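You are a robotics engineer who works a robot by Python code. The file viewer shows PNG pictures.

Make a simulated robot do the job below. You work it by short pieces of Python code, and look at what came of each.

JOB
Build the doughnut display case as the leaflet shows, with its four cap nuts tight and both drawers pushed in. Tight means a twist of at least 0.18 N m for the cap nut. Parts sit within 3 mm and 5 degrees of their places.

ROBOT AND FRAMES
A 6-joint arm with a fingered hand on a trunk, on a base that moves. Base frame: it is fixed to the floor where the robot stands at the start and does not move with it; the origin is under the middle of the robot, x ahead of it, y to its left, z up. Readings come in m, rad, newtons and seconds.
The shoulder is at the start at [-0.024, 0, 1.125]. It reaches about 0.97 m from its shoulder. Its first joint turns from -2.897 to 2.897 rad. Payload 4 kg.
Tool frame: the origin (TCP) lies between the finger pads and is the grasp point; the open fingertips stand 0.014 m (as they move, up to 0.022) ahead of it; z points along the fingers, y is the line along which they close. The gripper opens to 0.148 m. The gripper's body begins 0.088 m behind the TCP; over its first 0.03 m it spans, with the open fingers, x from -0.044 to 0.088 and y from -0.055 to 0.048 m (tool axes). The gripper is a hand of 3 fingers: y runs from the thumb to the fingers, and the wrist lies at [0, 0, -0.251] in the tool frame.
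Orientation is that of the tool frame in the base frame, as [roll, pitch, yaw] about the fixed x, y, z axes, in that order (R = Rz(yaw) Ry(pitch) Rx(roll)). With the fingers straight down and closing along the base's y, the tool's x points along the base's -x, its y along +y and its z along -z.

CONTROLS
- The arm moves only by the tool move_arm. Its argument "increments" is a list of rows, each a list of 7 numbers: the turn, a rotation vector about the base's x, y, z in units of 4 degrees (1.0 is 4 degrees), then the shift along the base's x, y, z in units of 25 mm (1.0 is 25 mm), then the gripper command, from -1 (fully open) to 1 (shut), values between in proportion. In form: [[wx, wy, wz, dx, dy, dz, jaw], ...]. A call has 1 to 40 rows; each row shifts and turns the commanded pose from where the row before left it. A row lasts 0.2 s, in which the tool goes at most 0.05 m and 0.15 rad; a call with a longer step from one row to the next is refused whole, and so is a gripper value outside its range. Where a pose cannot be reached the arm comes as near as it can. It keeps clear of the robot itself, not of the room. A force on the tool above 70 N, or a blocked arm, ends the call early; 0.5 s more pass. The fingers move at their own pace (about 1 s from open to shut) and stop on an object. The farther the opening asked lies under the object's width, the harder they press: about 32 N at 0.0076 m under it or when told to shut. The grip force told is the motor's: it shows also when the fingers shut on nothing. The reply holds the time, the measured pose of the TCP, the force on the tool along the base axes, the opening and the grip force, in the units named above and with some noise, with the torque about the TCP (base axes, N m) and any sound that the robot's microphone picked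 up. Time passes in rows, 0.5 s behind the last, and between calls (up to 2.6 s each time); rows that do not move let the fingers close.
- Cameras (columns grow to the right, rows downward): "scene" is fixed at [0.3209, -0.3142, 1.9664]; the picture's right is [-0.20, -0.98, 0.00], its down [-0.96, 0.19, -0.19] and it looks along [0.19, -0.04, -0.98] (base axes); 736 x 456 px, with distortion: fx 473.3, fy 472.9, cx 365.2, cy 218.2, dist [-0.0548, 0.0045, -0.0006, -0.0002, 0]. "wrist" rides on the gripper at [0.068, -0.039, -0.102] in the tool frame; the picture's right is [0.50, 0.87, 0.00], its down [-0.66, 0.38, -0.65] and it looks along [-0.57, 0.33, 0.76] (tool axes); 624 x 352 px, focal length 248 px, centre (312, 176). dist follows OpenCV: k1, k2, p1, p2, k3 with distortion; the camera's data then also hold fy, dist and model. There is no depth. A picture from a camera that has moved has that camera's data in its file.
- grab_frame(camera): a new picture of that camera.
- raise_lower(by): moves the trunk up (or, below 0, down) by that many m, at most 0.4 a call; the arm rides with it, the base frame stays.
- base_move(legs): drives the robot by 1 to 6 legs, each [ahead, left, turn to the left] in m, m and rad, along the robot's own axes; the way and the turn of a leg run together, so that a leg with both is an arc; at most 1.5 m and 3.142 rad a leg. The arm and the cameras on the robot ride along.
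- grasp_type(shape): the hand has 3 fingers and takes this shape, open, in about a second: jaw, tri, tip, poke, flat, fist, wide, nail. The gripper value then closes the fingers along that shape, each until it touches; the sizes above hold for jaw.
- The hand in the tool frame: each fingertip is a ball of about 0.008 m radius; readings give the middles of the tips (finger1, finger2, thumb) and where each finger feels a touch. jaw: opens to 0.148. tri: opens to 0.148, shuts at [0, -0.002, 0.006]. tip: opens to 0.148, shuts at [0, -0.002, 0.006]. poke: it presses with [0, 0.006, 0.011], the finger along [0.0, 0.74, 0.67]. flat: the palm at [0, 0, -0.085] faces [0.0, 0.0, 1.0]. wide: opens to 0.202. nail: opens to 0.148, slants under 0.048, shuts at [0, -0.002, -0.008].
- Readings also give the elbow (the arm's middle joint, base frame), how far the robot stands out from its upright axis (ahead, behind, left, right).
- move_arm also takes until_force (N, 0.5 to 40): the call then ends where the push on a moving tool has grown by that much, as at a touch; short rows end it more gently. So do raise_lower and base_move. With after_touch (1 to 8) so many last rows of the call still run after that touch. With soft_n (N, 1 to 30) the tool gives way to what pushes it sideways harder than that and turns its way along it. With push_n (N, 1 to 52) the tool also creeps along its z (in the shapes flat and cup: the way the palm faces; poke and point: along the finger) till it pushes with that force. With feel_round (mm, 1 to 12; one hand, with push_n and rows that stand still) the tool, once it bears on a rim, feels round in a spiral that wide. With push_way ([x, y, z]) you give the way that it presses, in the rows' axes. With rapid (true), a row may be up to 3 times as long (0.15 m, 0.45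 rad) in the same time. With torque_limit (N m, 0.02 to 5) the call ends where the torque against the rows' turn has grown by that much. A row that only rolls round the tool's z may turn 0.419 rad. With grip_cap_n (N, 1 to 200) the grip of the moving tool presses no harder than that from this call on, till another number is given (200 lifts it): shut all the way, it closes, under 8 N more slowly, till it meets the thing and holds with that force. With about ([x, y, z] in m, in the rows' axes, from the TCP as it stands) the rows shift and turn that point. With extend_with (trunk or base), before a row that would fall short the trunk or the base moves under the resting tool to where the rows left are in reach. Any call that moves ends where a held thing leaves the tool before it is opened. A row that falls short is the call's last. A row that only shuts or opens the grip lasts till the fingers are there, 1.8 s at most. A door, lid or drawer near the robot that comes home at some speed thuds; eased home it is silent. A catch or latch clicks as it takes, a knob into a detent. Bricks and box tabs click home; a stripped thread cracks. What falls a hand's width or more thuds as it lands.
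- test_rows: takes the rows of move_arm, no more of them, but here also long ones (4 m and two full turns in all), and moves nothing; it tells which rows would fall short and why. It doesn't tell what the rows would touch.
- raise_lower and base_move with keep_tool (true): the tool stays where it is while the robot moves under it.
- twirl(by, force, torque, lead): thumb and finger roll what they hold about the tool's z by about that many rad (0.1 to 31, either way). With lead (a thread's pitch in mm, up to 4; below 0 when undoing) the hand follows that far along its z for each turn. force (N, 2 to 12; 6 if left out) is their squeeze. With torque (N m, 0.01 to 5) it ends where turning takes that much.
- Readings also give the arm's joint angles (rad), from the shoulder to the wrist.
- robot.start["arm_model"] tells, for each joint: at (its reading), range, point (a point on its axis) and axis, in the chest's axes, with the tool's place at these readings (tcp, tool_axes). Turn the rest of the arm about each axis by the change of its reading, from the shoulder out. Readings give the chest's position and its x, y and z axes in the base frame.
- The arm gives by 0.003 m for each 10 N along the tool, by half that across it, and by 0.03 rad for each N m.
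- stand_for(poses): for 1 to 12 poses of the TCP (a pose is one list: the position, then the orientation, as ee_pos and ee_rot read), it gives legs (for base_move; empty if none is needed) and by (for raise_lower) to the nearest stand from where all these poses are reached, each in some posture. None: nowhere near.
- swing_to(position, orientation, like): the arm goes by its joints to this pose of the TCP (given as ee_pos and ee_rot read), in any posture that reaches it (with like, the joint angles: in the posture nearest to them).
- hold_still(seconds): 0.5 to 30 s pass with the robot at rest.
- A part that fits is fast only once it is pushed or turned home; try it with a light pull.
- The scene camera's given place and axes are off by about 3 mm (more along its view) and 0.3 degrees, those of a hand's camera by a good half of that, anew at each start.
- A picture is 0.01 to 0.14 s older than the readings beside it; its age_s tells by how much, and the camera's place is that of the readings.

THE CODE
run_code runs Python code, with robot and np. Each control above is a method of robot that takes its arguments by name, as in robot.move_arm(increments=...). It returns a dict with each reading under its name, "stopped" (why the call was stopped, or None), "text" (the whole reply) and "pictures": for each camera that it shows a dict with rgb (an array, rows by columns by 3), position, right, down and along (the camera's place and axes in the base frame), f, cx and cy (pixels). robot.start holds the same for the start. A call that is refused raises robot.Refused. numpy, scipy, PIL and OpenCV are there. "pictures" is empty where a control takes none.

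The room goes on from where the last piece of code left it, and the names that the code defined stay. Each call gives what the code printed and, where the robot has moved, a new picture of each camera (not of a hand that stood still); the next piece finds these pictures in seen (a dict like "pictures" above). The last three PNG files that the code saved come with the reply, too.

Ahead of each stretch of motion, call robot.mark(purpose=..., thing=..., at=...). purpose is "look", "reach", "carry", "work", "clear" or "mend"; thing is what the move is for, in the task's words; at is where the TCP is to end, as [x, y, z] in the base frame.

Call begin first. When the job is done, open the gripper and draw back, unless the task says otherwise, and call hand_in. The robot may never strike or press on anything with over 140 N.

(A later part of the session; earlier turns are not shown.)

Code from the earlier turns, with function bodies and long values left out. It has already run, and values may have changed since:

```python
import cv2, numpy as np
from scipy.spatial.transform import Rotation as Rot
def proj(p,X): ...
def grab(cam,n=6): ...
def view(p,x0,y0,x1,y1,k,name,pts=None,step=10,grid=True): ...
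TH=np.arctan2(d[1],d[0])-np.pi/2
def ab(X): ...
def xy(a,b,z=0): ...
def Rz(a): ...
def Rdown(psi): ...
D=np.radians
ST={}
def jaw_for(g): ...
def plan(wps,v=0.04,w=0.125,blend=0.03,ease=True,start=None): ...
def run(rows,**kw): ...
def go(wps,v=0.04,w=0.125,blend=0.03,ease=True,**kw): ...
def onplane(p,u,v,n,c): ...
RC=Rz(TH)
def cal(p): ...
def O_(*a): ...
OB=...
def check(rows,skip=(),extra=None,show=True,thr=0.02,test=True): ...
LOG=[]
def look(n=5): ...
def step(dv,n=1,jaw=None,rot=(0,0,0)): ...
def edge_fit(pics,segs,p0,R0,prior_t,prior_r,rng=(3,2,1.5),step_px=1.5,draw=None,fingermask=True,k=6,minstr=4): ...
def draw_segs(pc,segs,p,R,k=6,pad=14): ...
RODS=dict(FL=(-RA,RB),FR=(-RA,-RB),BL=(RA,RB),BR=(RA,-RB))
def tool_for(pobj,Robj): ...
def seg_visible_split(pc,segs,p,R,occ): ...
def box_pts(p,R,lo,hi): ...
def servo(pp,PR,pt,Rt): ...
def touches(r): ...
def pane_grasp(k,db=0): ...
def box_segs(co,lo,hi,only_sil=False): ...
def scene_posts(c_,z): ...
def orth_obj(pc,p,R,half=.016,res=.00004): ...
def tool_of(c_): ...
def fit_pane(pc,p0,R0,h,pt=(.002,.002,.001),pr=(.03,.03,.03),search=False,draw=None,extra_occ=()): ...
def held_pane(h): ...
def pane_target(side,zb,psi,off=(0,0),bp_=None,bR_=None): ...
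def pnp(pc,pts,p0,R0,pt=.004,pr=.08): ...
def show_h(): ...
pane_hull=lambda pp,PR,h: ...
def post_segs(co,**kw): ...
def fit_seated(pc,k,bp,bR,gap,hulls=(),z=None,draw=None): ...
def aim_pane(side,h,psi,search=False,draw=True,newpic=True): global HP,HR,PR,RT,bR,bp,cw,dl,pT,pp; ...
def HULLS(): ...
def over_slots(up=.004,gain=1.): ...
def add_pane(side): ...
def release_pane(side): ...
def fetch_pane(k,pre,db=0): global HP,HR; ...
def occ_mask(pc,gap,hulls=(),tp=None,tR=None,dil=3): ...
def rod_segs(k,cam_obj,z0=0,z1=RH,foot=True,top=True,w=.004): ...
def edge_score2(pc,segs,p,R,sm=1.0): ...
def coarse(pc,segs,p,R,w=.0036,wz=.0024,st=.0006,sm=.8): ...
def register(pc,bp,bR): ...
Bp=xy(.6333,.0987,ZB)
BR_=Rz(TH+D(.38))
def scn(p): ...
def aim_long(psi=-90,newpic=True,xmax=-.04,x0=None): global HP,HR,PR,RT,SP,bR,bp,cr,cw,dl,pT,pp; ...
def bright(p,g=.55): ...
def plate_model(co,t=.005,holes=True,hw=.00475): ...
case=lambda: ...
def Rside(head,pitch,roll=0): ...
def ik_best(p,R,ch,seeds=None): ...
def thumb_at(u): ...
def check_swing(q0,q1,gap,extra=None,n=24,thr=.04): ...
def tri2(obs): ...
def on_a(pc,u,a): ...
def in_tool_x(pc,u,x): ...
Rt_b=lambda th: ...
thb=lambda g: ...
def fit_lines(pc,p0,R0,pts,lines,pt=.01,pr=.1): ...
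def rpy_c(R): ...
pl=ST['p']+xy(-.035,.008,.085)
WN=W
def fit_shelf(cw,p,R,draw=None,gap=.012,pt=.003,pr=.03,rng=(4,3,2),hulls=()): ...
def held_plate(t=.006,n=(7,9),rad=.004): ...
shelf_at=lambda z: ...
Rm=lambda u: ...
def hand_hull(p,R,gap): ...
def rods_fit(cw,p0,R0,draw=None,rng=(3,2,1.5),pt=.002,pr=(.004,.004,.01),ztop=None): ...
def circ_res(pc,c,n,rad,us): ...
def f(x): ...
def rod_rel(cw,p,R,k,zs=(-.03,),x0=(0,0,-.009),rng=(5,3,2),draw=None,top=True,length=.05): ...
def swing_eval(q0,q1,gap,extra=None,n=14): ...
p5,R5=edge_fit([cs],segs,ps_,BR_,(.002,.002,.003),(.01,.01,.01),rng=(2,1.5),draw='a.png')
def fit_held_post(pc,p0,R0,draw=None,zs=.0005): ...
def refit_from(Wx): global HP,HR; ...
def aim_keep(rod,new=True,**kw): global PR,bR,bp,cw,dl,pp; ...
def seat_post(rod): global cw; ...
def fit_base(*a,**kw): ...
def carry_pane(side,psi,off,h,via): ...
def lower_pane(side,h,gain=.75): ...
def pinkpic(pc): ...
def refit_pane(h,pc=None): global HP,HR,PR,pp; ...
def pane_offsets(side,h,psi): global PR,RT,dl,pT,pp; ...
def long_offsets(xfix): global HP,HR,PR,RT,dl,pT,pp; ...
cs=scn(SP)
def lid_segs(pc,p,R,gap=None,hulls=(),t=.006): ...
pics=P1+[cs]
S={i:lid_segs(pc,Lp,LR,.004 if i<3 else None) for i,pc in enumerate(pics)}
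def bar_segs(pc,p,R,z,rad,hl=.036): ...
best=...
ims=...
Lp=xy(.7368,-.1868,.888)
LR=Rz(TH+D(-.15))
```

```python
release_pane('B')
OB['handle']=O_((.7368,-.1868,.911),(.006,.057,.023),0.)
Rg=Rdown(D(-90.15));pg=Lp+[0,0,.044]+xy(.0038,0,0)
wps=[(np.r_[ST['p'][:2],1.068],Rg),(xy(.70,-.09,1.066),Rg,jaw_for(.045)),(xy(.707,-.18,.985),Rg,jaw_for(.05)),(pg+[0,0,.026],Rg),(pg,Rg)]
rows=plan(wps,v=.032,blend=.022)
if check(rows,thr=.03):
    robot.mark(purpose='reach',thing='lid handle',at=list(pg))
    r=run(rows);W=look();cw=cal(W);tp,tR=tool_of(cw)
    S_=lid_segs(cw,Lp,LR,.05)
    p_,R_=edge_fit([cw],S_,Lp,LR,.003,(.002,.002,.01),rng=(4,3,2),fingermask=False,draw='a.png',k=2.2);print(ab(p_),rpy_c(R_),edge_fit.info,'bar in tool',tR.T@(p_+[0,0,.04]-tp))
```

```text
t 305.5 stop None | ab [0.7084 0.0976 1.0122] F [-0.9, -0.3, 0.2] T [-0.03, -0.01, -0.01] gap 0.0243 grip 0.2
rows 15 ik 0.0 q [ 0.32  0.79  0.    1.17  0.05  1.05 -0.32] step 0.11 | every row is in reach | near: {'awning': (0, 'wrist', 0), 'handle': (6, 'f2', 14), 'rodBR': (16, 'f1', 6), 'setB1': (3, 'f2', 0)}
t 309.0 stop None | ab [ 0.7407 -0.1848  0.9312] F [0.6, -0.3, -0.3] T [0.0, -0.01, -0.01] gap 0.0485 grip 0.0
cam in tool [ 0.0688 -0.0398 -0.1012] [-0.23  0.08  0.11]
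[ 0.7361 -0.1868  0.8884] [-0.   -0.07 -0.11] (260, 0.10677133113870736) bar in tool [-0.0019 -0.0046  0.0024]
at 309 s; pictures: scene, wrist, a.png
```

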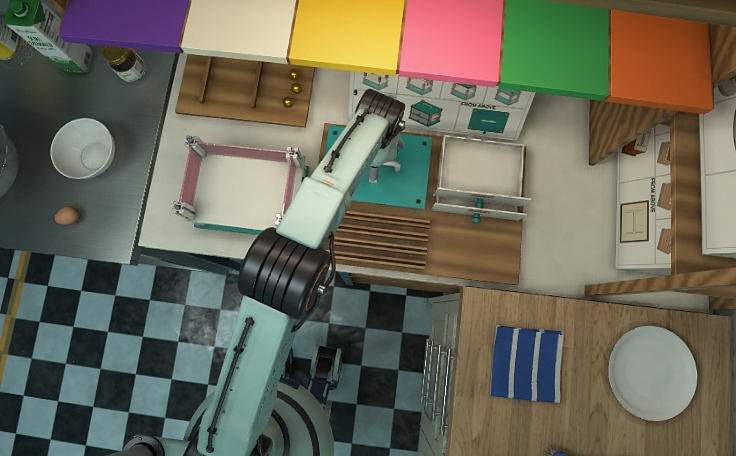

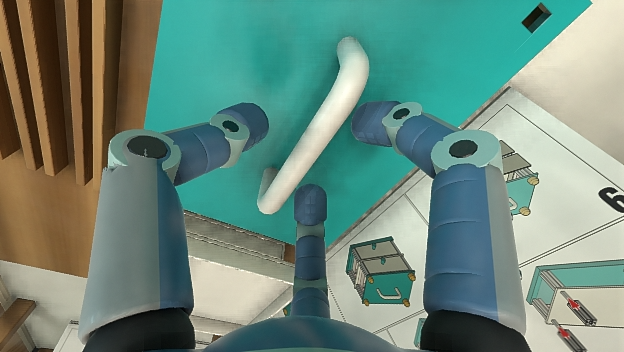

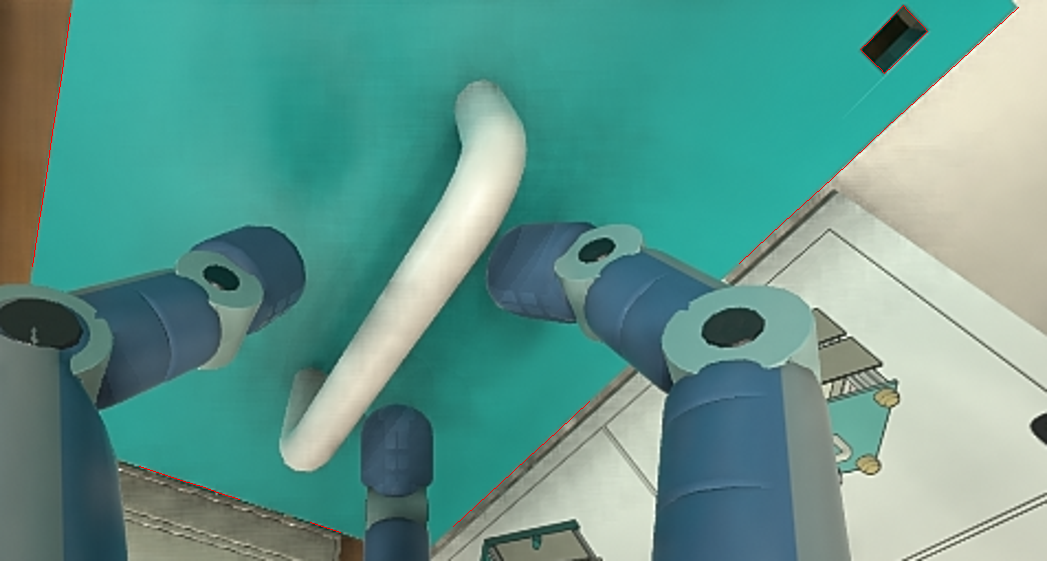

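```python
r=run(step(xy(-.0004,-.0017,.001),1,jaw=jaw_for(.03))+step([0,0,0],3,jaw=1.0),grip_cap_n=200);print(touches(r))
W=look();cw=cal(W);tp,tR=tool_of(cw)
p_,R_=edge_fit([cw],lid_segs(cw,p_,R_,.018),p_,R_,.003,(.01,.01,.02),rng=(4,3,2),fingermask=False);HP,HR=tR.T@(p_-tp),tR.T@R_;print(ab(p_),rpy_c(R_),edge_fit.info,HP)
OB.pop('lid');OB.pop('handle')
lid_at=lambda z:tool_for(Bp+[0,0,z-Bp[2]],BR_)
pH,RH_=lid_at(1.038+.007+.006);p0=ST['p']
wps=[(p0+[0,0,.025],None),(xy(.695,-.183,.985),None),(xy(.655,-.165,1.108),RH_),(np.r_[pH[:2],1.11]+xy(0,-.035,0),RH_),(pH,RH_)]
rows=plan(wps,v=.026,blend=.025)
if check(rows,extra=held_plate(),thr=.03) and r['gripper_force']>20:
    robot.mark(purpose='carry',thing='lid',at=list(lid_at(1.027)[0]))
    r=run(rows);print(touches(r));W=look();SP=grab('scene',10)
```

```text
t 311.0 stop None | ab [ 0.7402 -0.1881  0.9322] F [0.6, 0.0, -0.2] T [0.03, 0.01, -0.03] gap 0.0053 grip 21.8
['fingertips: [[0.0076, 0.0059, 0.0077], [-0.0076, 0.0058, 0.0079], [-0.0003, -0.0179, 0.007]]', 'touch: [[0.0067, 0.0011, 0.0059], [-0.006, -0.0008, 0.0064], [-0.0001, -0.0131, 0.0049]]']
cam in tool [ 0.0697 -0.04   -0.1009] [-0.21 -0.02  0.07]
[ 0.7401 -0.188   0.8869] [-0.26 -0.47  0.65] (129, 0.12691853248263868) [-0.0005  0.0003  0.0446]
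rows 20 ik 0.0 q [-0.19  0.28  0.    1.58 -0.02  1.16  0.22] step 0.1 | every row is in reach | near: {'awning': (20, 'wrist', 1), 'counter': (26, 'held', 0), 'drawers': (4, 'held', 0), 'dfronts': (4, 'held', 0), 'rodFL': (13, 'held', 19), 'rodFR': (14, 'held', 18), 'rodBL': (13, 'held', 19), 'rodBR': (14, 'held', 18), 'dfront2': (5, 'held', 1), 'setFR': (22, 'held', 19), 'setBR': (22, 'held', 19), 'setBL': (22, 'held', 19), 'setFL': (22, 'held', 19), 'shelf': (30, 'held', 4), 'setL1': (26, 'held', 19), 'setR1': (26, 'held', 19), 'setB1': (26, 'held', 19)}
t 315.5 stop None | ab [0.6346 0.1015 1.0966] F [-0.2, -0.2, -3.6] T [0.0, 0.01, 0.01] gap 0.0086 grip 31.9
['fingertips: [[0.0049, 0.0037, 0.0033], [-0.0042, 0.0029, 0.0052], [-0.0003, -0.0127, 0.0039]]', 'touch: [-, -, [-0.0003, -0.0108, -0.0013]]']
cam in tool [ 0.068  -0.0403 -0.1013] [-0.2   0.27  0.09]
at 315 s; pictures: scene, wrist
```

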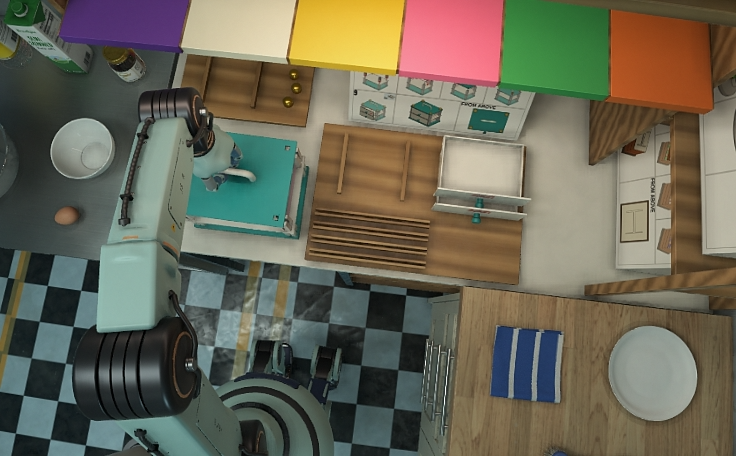

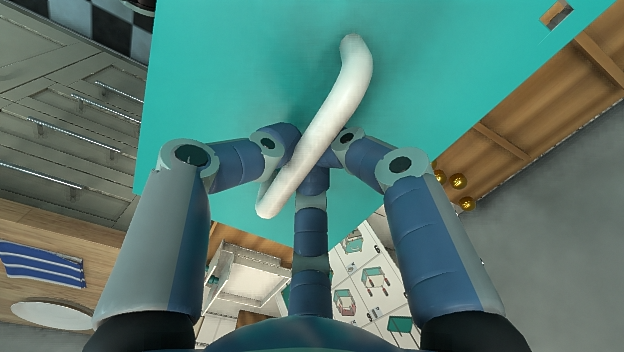

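```python
def fit_lid(search=True,draw=True):
    global cw,cs,HP,HR,pl,RL,p5,R5
    cw=cal(W);tp,tR=tool_of(cw);p_,R_=tp+tR@HP,tR@HR
    def segs_for(p,R): 
        S=[s_ for s_ in lid_segs(cw,p,R,.012) if s_[0][2]==0 and s_[1][2]==0]
        return S+seg_visible_split(cw,bar_segs(cw,p,R,.04,.0062,hl=.03),p,R,occ_mask(cw,.012,dil=0))
    for rg in ((14,10,7),(5,3),(2,1.5)) if search else ((5,3),(2,1.5)):
        p_,R_=edge_fit([cw],segs_for(p_,R_),p_,R_,.004,.04,rng=rg,fingermask=False,draw='a.png' if draw else None,k=2.2,minstr=8)
    pl,RL=p_,R_;HP,HR=tR.T@(pl-tp),tR.T@RL
    print('wrist',ab(pl),rpy_c(RL),edge_fit.info,'HP',HP*1e3)
fit_lid()
view(SP,180,120,320,245,8,'b.png')
```

```text
wrist [0.6289 0.1018 1.0603] [ 1.29 -1.41 -0.51] (256, 0.08087372976747449) HP [ 0.7972 -5.5167 36.0308]
at 315 s; pictures: a.png, b.png
```

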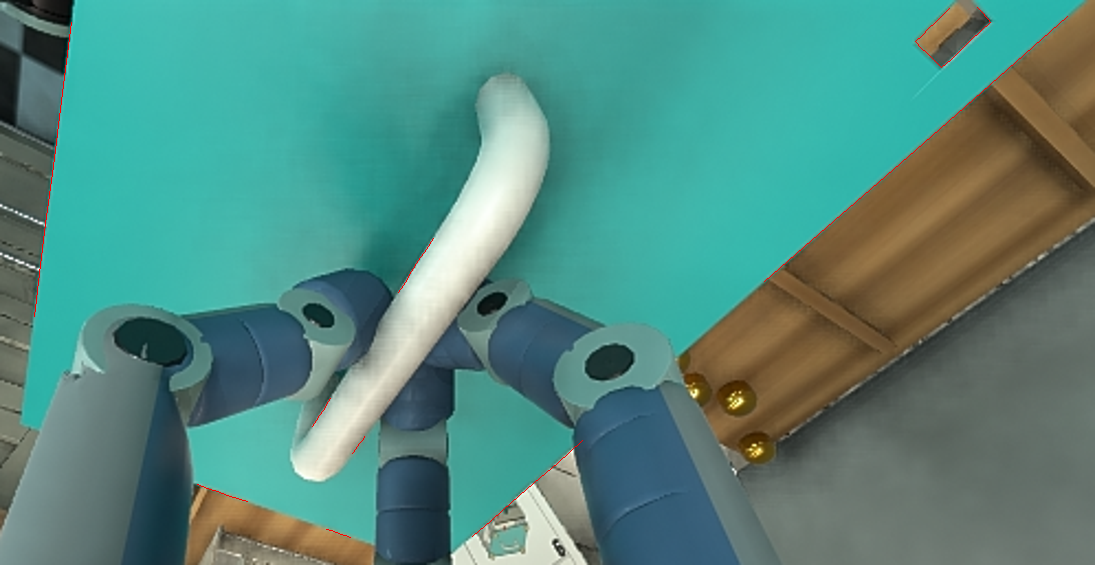

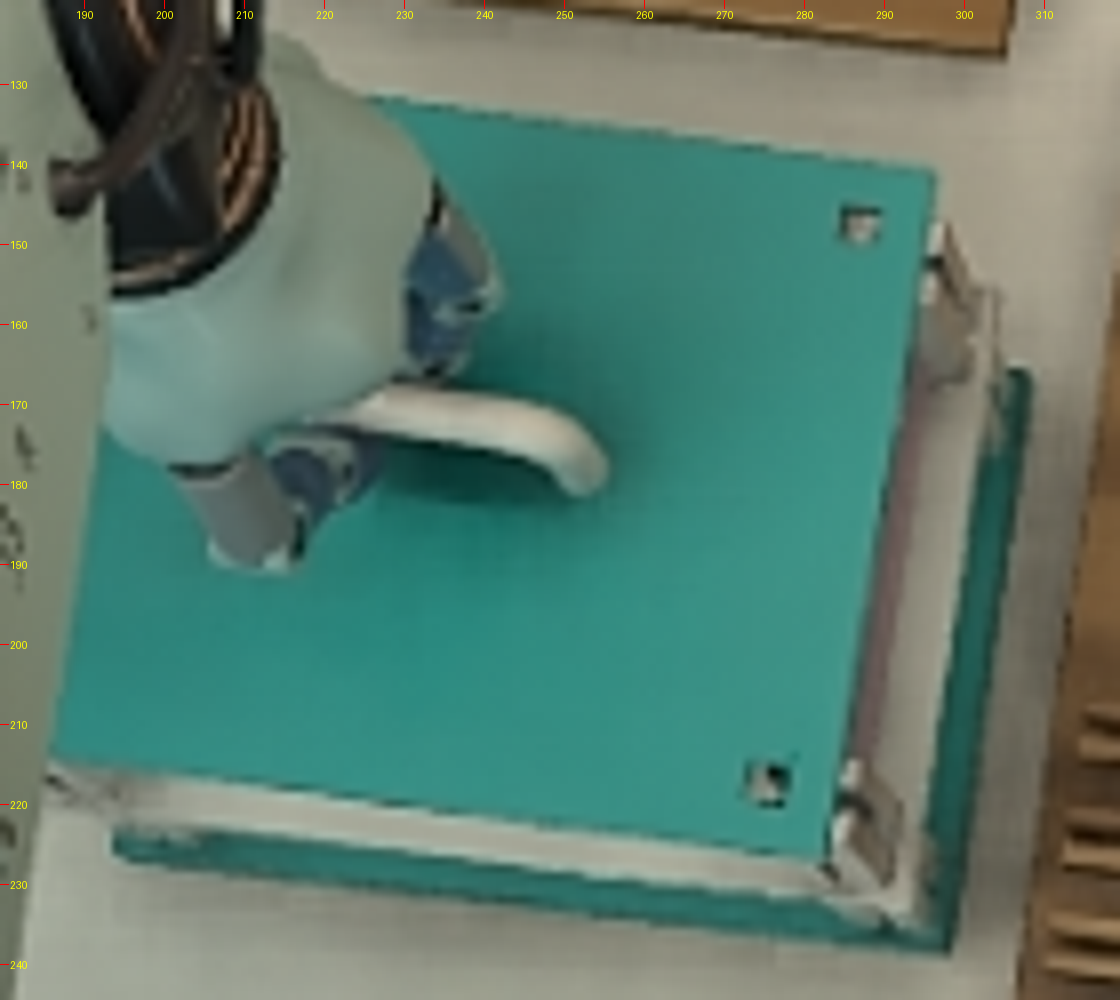

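```python
def lid_scene(draw='b.png'):
    global p5,R5,cs
    cs=scn(SP);tp,tR=tool_of(cw)
    m=occ_mask(cs,None,[hand_hull(tp,tR,.012),box_pts(pl,RL,(-.009,-.062,0),(.009,.062,.046))],dil=2);m[:,:200]=1
    S=[s_ for s_ in plate_model(RL.T@(cs['position']-pl),t=.006)]
    S=[s_ for s_ in S if not(s_[0][2]==0 and s_[1][2]==0 and s_[0][1]<-.124 and s_[1][1]<-.124 and False)]
    S=seg_visible_split(cs,S,pl,RL,m)
    p5,R5=edge_fit([cs],S,pl,RL,(.003,.003,.001),(.002,.002,.02),rng=(2.5,2,1.5),draw=draw,k=8);print('scene',ab(p5),rpy_c(R5),edge_fit.info)
lid_scene()
pm=(pl+p5)/2;Rmn=Rot.from_rotvec(Rot.from_matrix(R5@RL.T).as_rotvec()/2).as_matrix()@RL
pt_,Rt_=servo(pm,Rmn,Bp+[0,0,1.0485-Bp[2]],BR_);print(ab(pt_)-ab(ST['p']))
```

```text
scene [0.6299 0.1019 1.0609] [ 1.3  -1.45 -0.51] (262, 0.21951939787669766)
[ 0.0048 -0.0023 -0.0123]
at 315 s; pictures: b.png
```

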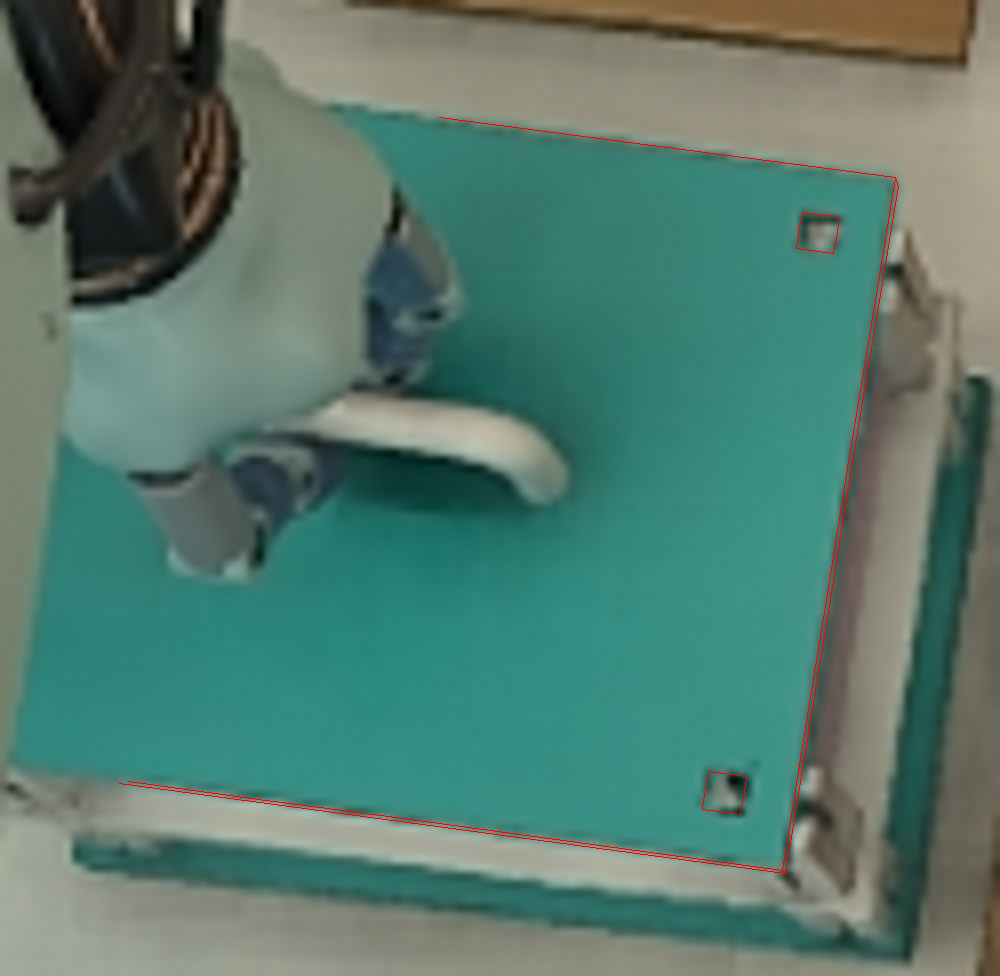

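```python
r=go([(pt_,Rt_)],v=.008);W=look();SP=grab('scene',10)
fit_lid(search=False);lid_scene();print(ab(Bp))
```

```text
t 316.5 stop None | ab [0.6397 0.0995 1.0844] F [-0.3, 0.3, -2.9] T [0.02, -0.03, -0.01] gap 0.0086 grip 31.9
cam in tool [ 0.0665 -0.0413 -0.1001] [-0.33  0.03  0.02]
wrist [0.6318 0.0972 1.0477] [0.2  0.11 0.07] (258, 0.07061045888054868) HP [ 1.0475 -5.2462 35.6577]
scene [0.6329 0.0968 1.0492] [ 0.21 -0.01  0.31] (262, 0.26788303198473395)
[0.6333 0.0987 0.872 ]
at 316 s; pictures: scene, wrist, a.png, b.png
```

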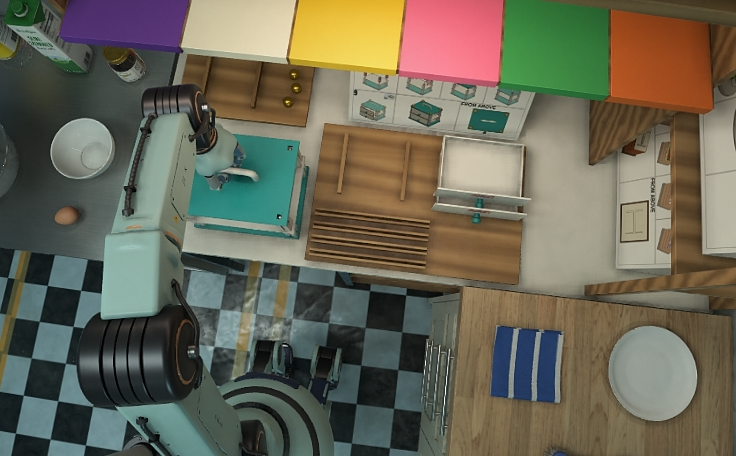

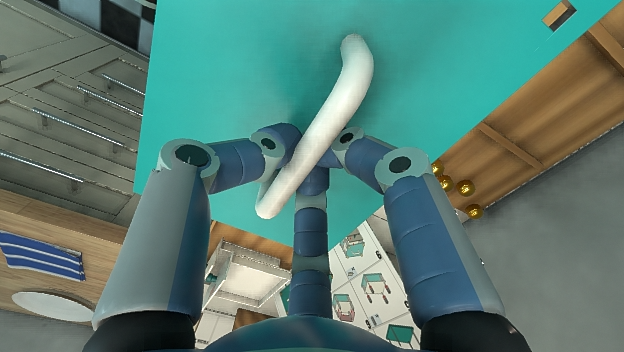

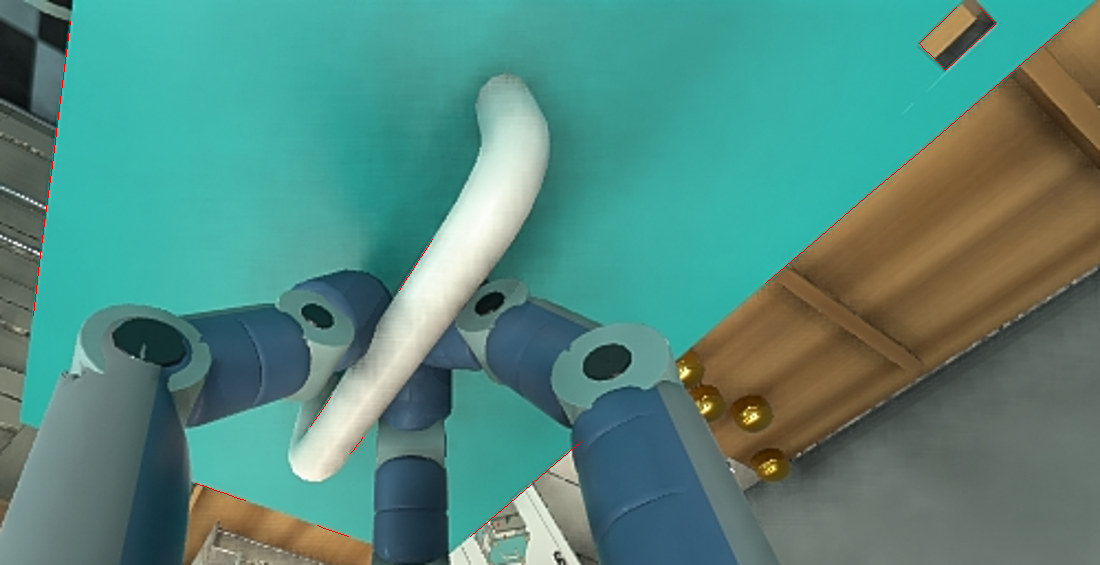

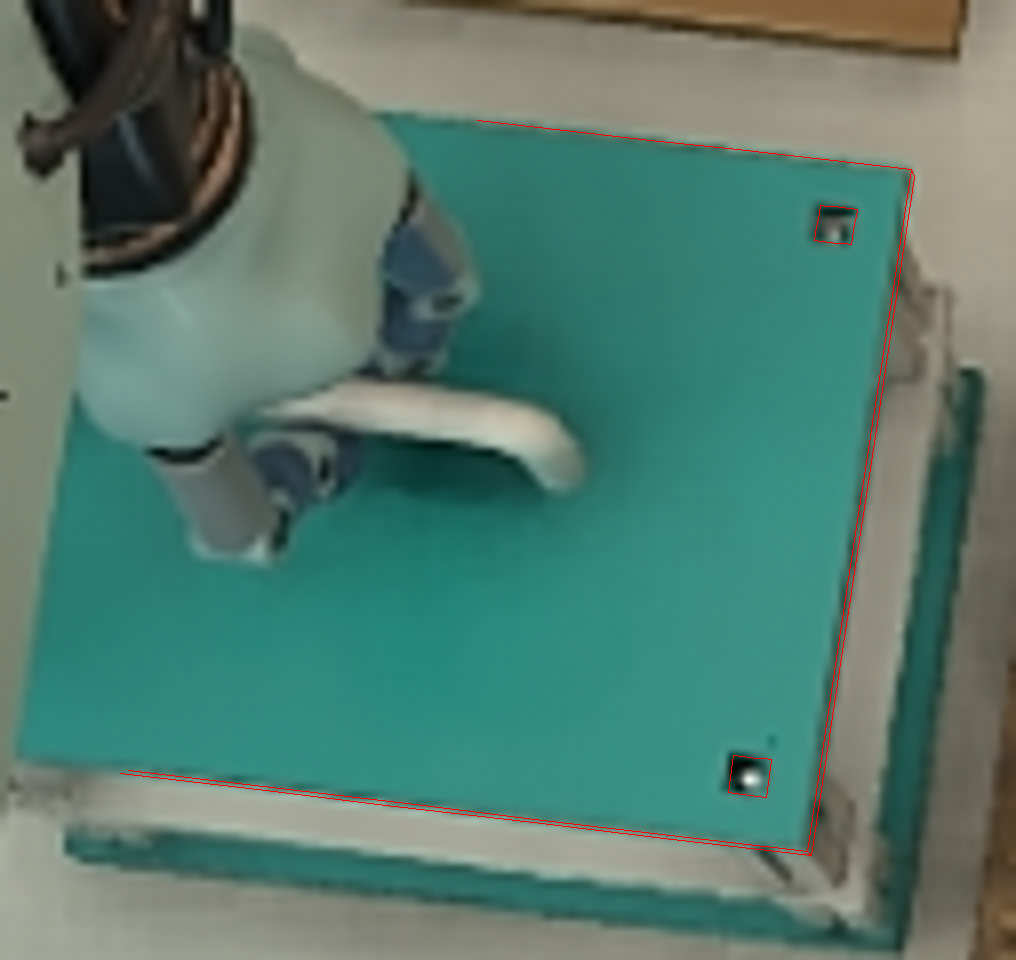

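```python
r=run(step(xy(.0004,.001,-.001),1,rot=(0,0,D(.12)))+step([0,0,-.0135],5),until_force=4);W=look();SP=grab('scene',10)
fit_lid(search=False);lid_scene();view(W,520,0,600,50,12,'c.png')
```

```text
t 318.1 stop None | ab [0.6394 0.0991 1.0696] F [-0.3, 0.8, -3.6] T [0.0, 0.02, -0.01] gap 0.0087 grip 31.8
cam in tool [ 0.0691 -0.0401 -0.1008] [-0.1 -0.1  0.2]
wrist [0.6324 0.0997 1.034 ] [0.47 0.25 0.4 ] (257, 0.08109899305082863) HP [ 1.2377 -5.0806 34.8393]
scene [0.6336 0.0985 1.0353] [0.47 0.15 0.6 ] (262, 0.28141076625966693)
at 318 s; pictures: scene, wrist, a.png, b.png, c.png
```

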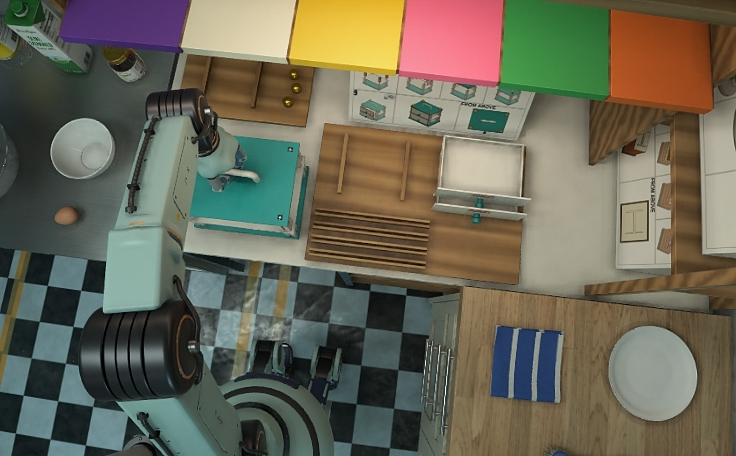

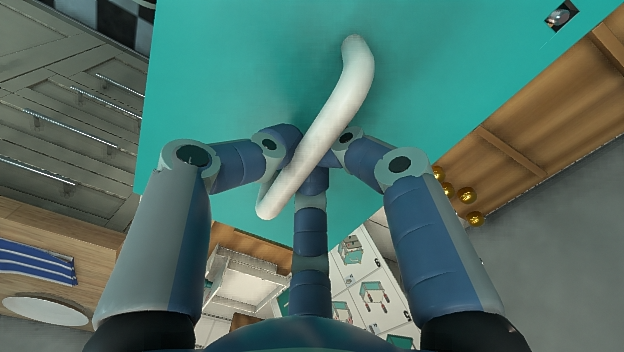

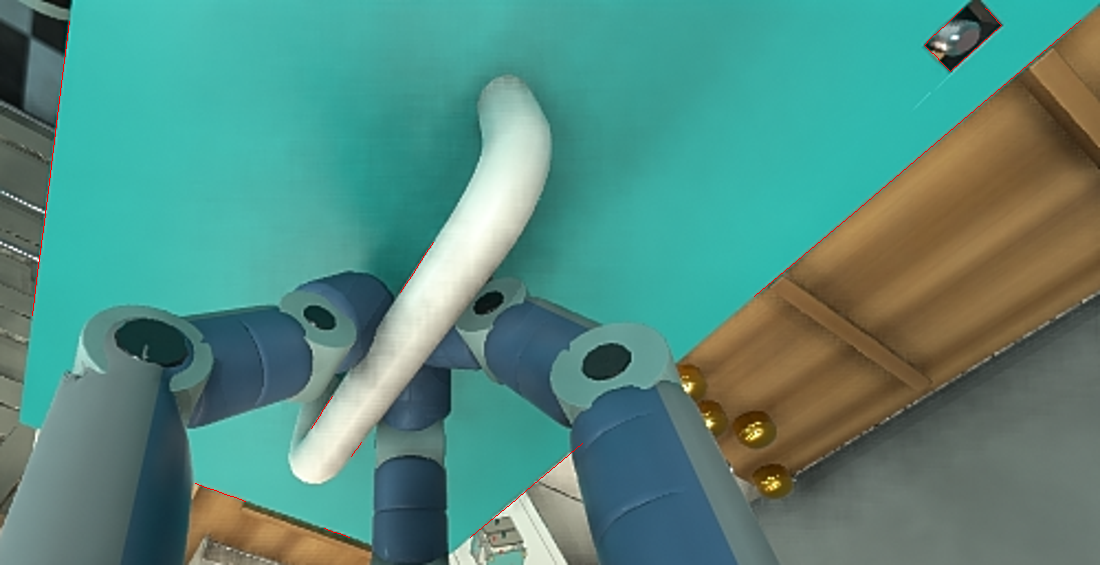

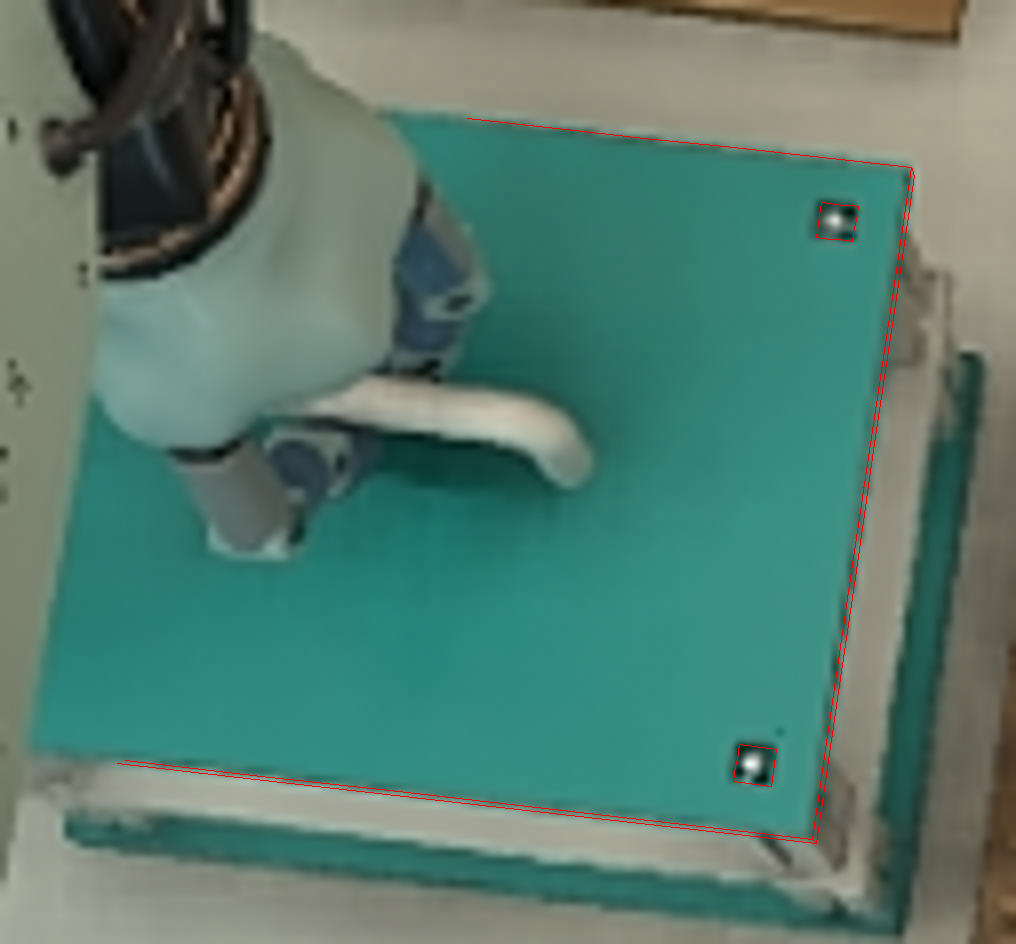

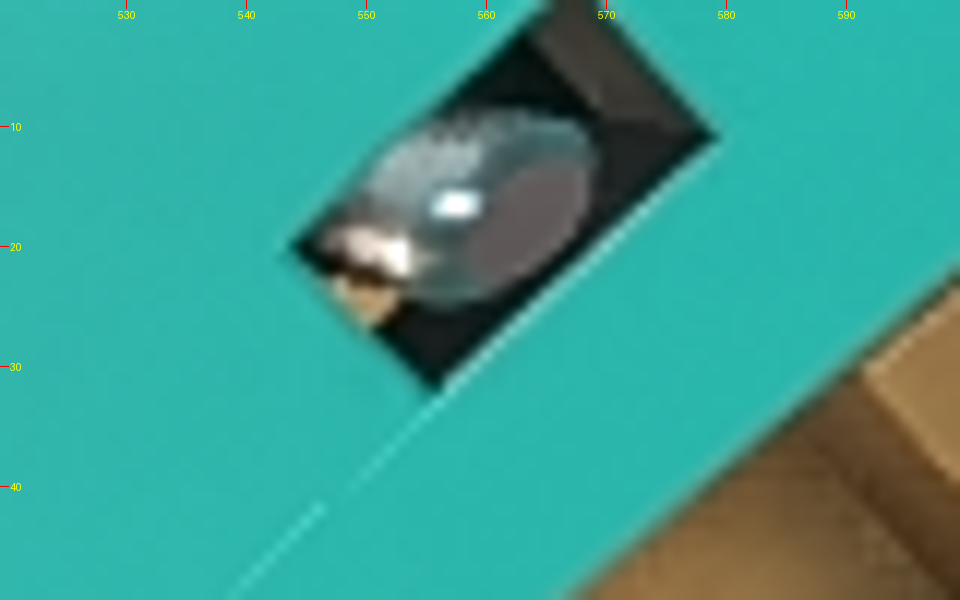

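```python
X=onplane(cw,563.5,18,RL[:,2],(pl+RL[:,2]*.002)@RL[:,2]);print('BL stud in lid',(RL.T@(X-pl)-[*RODS['BL'],0])*1e3)
r=run(step([0,0,-.0105],6),until_force=4.5);W=look();SP=grab('scene',10)
fit_lid(search=False);lid_scene();view(W,520,0,610,60,11,'c.png');print(touches(r))
```

```text
BL stud in lid [ 0.4172 -0.467   2.0003]
t 319.8 stop None | ab [0.6389 0.0986 1.0589] F [-0.1, 1.0, -1.7] T [-0.02, 0.0, -0.02] gap 0.0081 grip 31.8
cam in tool [ 0.0682 -0.0378 -0.1014] [-0.12 -0.04  0.13]
wrist [0.6347 0.0981 1.0255] [ 0.   -0.26  0.33] (259, 0.07940171515872617) HP [ 0.9011 -4.8265 33.2166]
scene [0.634  0.0973 1.0266] [-0.01 -0.33  0.38] (264, 0.2560824574752855)
['fingertips: [[0.0043, 0.002, 0.0046], [-0.0042, 0.0018, 0.004], [-0.0002, -0.0106, 0.0032]]', 'touch: [-, -, [-0.0003, -0.0095, -0.003]]']
at 320 s; pictures: scene, wrist, a.png, b.png, c.png
```

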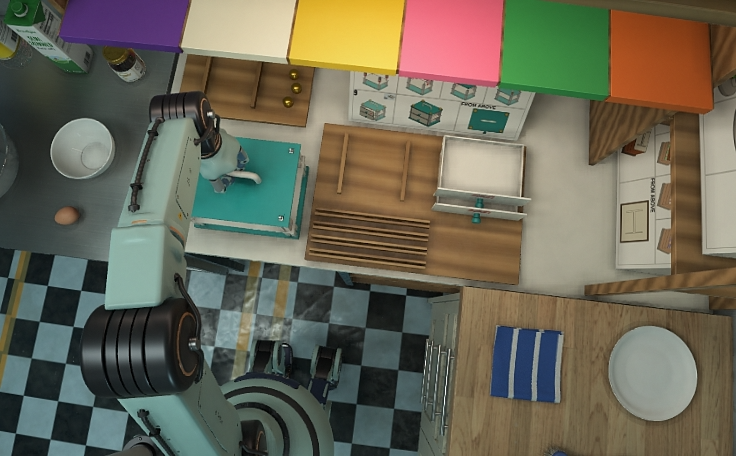

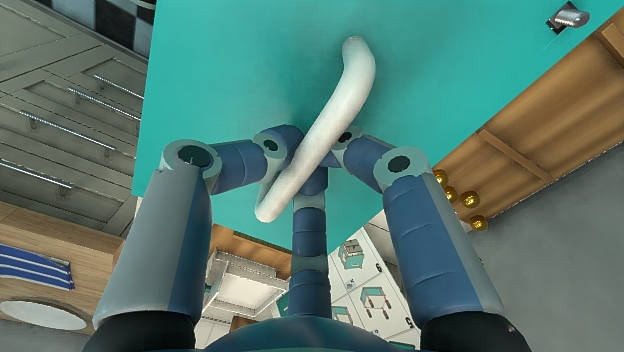

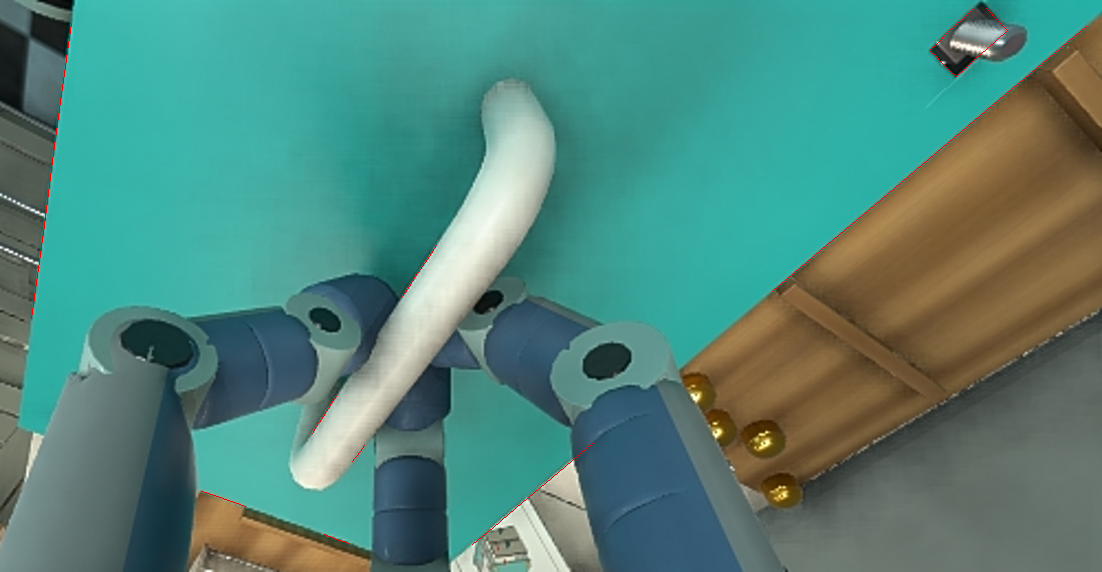

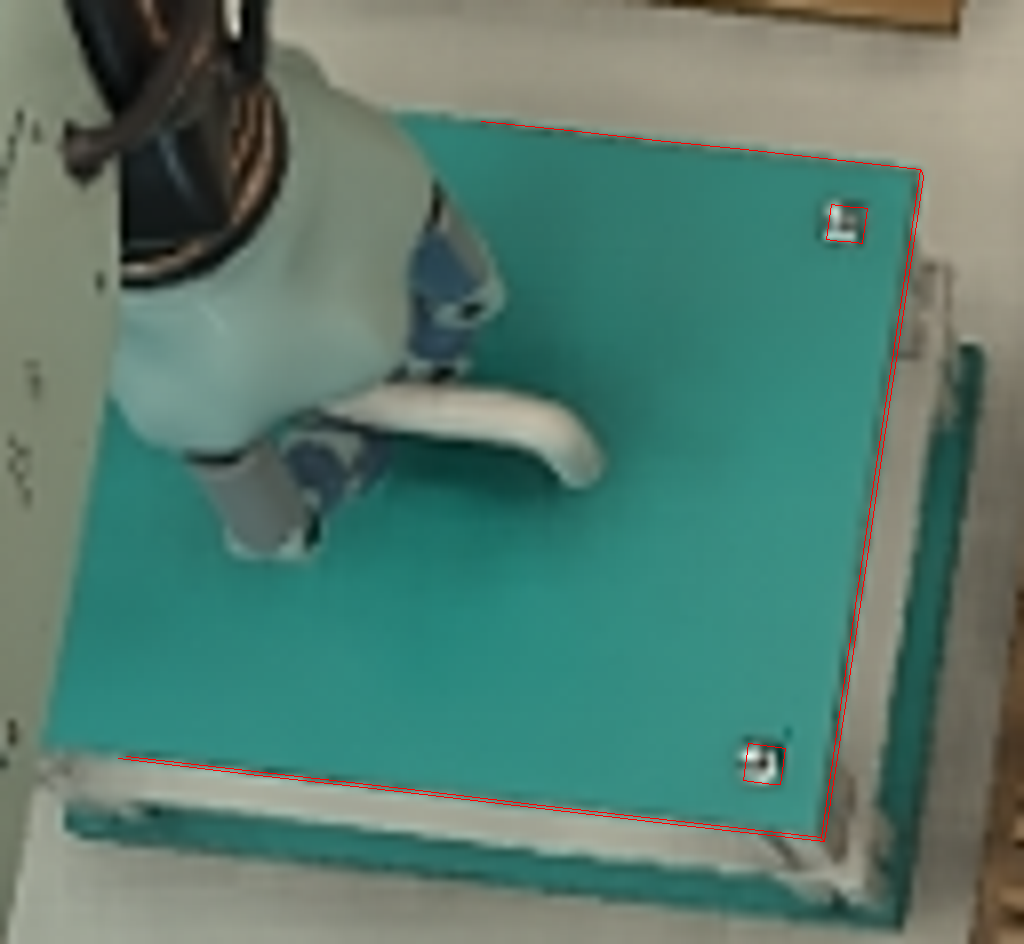

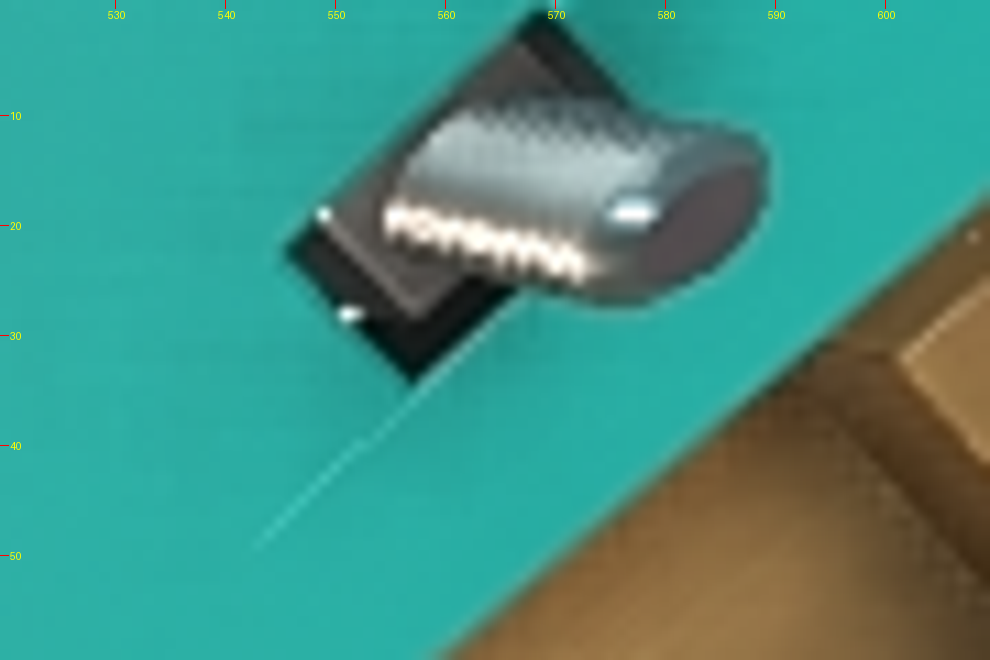

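```python
NUT0=[xy(.884,.046,.88),xy(.92,.033,.88),xy(.955,.045,.88),xy(1.02,.018,.88)]
cand=[]
for i,x in enumerate(LOG):
    c_=cal(x);U=np.array([proj(c_,n) for n in NUT0]);dep=np.array([(n-c_['position'])@c_['along'] for n in NUT0])
    if (dep>0).all() and (U[:,0]>8).all() and (U[:,0]<616).all() and (U[:,1]>8).all() and (U[:,1]<300).all(): cand.append((i,round(float(np.linalg.norm(NUT0[0]-c_['position'])),3),ab(c_['position']).round(2).tolist()))
print(cand)
iN=[i for i,x in enumerate(LOG) if x is WN][0];print(iN)
view(WN,80,90,250,190,8,'a.png')
```

```text
[(0, 0.417, [0.62, 0.18, 1.18]), (4, 0.481, [0.54, 0.03, 1.22]), (5, 0.492, [0.52, 0.06, 1.21]), (9, 0.395, [0.67, 0.06, 1.21]), (10, 0.398, [0.66, 0.06, 1.21]), (11, 0.284, [0.66, 0.06, 1.05]), (13, 0.435, [0.63, 0.17, 1.21]), (14, 0.43, [0.64, 0.17, 1.21]), (15, 0.429, [0.64, 0.17, 1.21]), (16, 0.429, [0.64, 0.17, 1.21]), (17, 0.327, [0.64, 0.17, 1.06]), (25, 0.417, [0.57, -0.07, 1.13]), (26, 0.405, [0.57, -0.04, 1.11]), (27, 0.396, [0.57, -0.05, 1.1]), (29, 0.414, [0.56, 0.15, 1.12]), (30, 0.415, [0.57, 0.17, 1.11]), (31, 0.411, [0.56, 0.17, 1.1]), (32, 0.378, [0.57, 0.17, 1.04]), (33, 0.355, [0.65, 0.15, 1.12]), (34, 0.336, [0.67, 0.15, 1.12]), (35, 0.327, [0.67, 0.15, 1.11]), (36, 0.324, [0.67, 0.15, 1.1]), (37, 0.287, [0.67, 0.15, 1.04]), (38, 0.328, [0.76, 0.34, 0.93]), (39, 0.305, [0.79, 0.33, 0.93]), (40, 0.282, [0.82, 0.32, 0.93]), (41, 0.286, [0.81, 0.32, 0.94]), (42, 0.254, [0.87, 0.3, 0.92]), (43, 0.292, [0.83, 0.31, 1.0]), (51, 0.491, [0.52, 0.06, 1.21]), (52, 0.491, [0.52, 0.06, 1.21]), (53, 0.493, [0.52, 0.06, 1.21]), (54, 0.436, [0.52, 0.06, 1.11]), (56, 0.395, [0.67, 0.06, 1.21]), (57, 0.398, [0.67, 0.06, 1.21]), (58, 0.321, [0.67, 0.06, 1.12]), (60, 0.436, [0.64, 0.17, 1.22]), (61, 0.427, [0.64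, 0.17, 1.21]), (62, 0.361, [0.64, 0.17, 1.11]), (64, 0.524, [0.5, 0.16, 1.21]), (65, 0.515, [0.5, 0.15, 1.21]), (68, 0.465, [0.57, 0.15, 1.2]), (69, 0.459, [0.57, 0.17, 1.19]), (70, 0.451, [0.57, 0.17, 1.18]), (71, 0.413, [0.57, 0.17, 1.11]), (73, 0.467, [0.57, -0.07, 1.2]), (74, 0.453, [0.57, -0.04, 1.19]), (75, 0.445, [0.56, -0.04, 1.17]), (76, 0.408, [0.56, -0.04, 1.12]), (78, 0.421, [0.65, 0.17, 1.21]), (79, 0.396, [0.67, 0.17, 1.19]), (80, 0.386, [0.67, 0.17, 1.18]), (81, 0.381, [0.67, 0.16, 1.18]), (82, 0.338, [0.67, 0.16, 1.12]), (85, 0.446, [0.6, 0.17, 1.2]), (86, 0.432, [0.6, 0.17, 1.18]), (87, 0.423, [0.6, 0.17, 1.17]), (88, 0.414, [0.6, 0.17, 1.16])]
43
at 320 s; pictures: a.png
```

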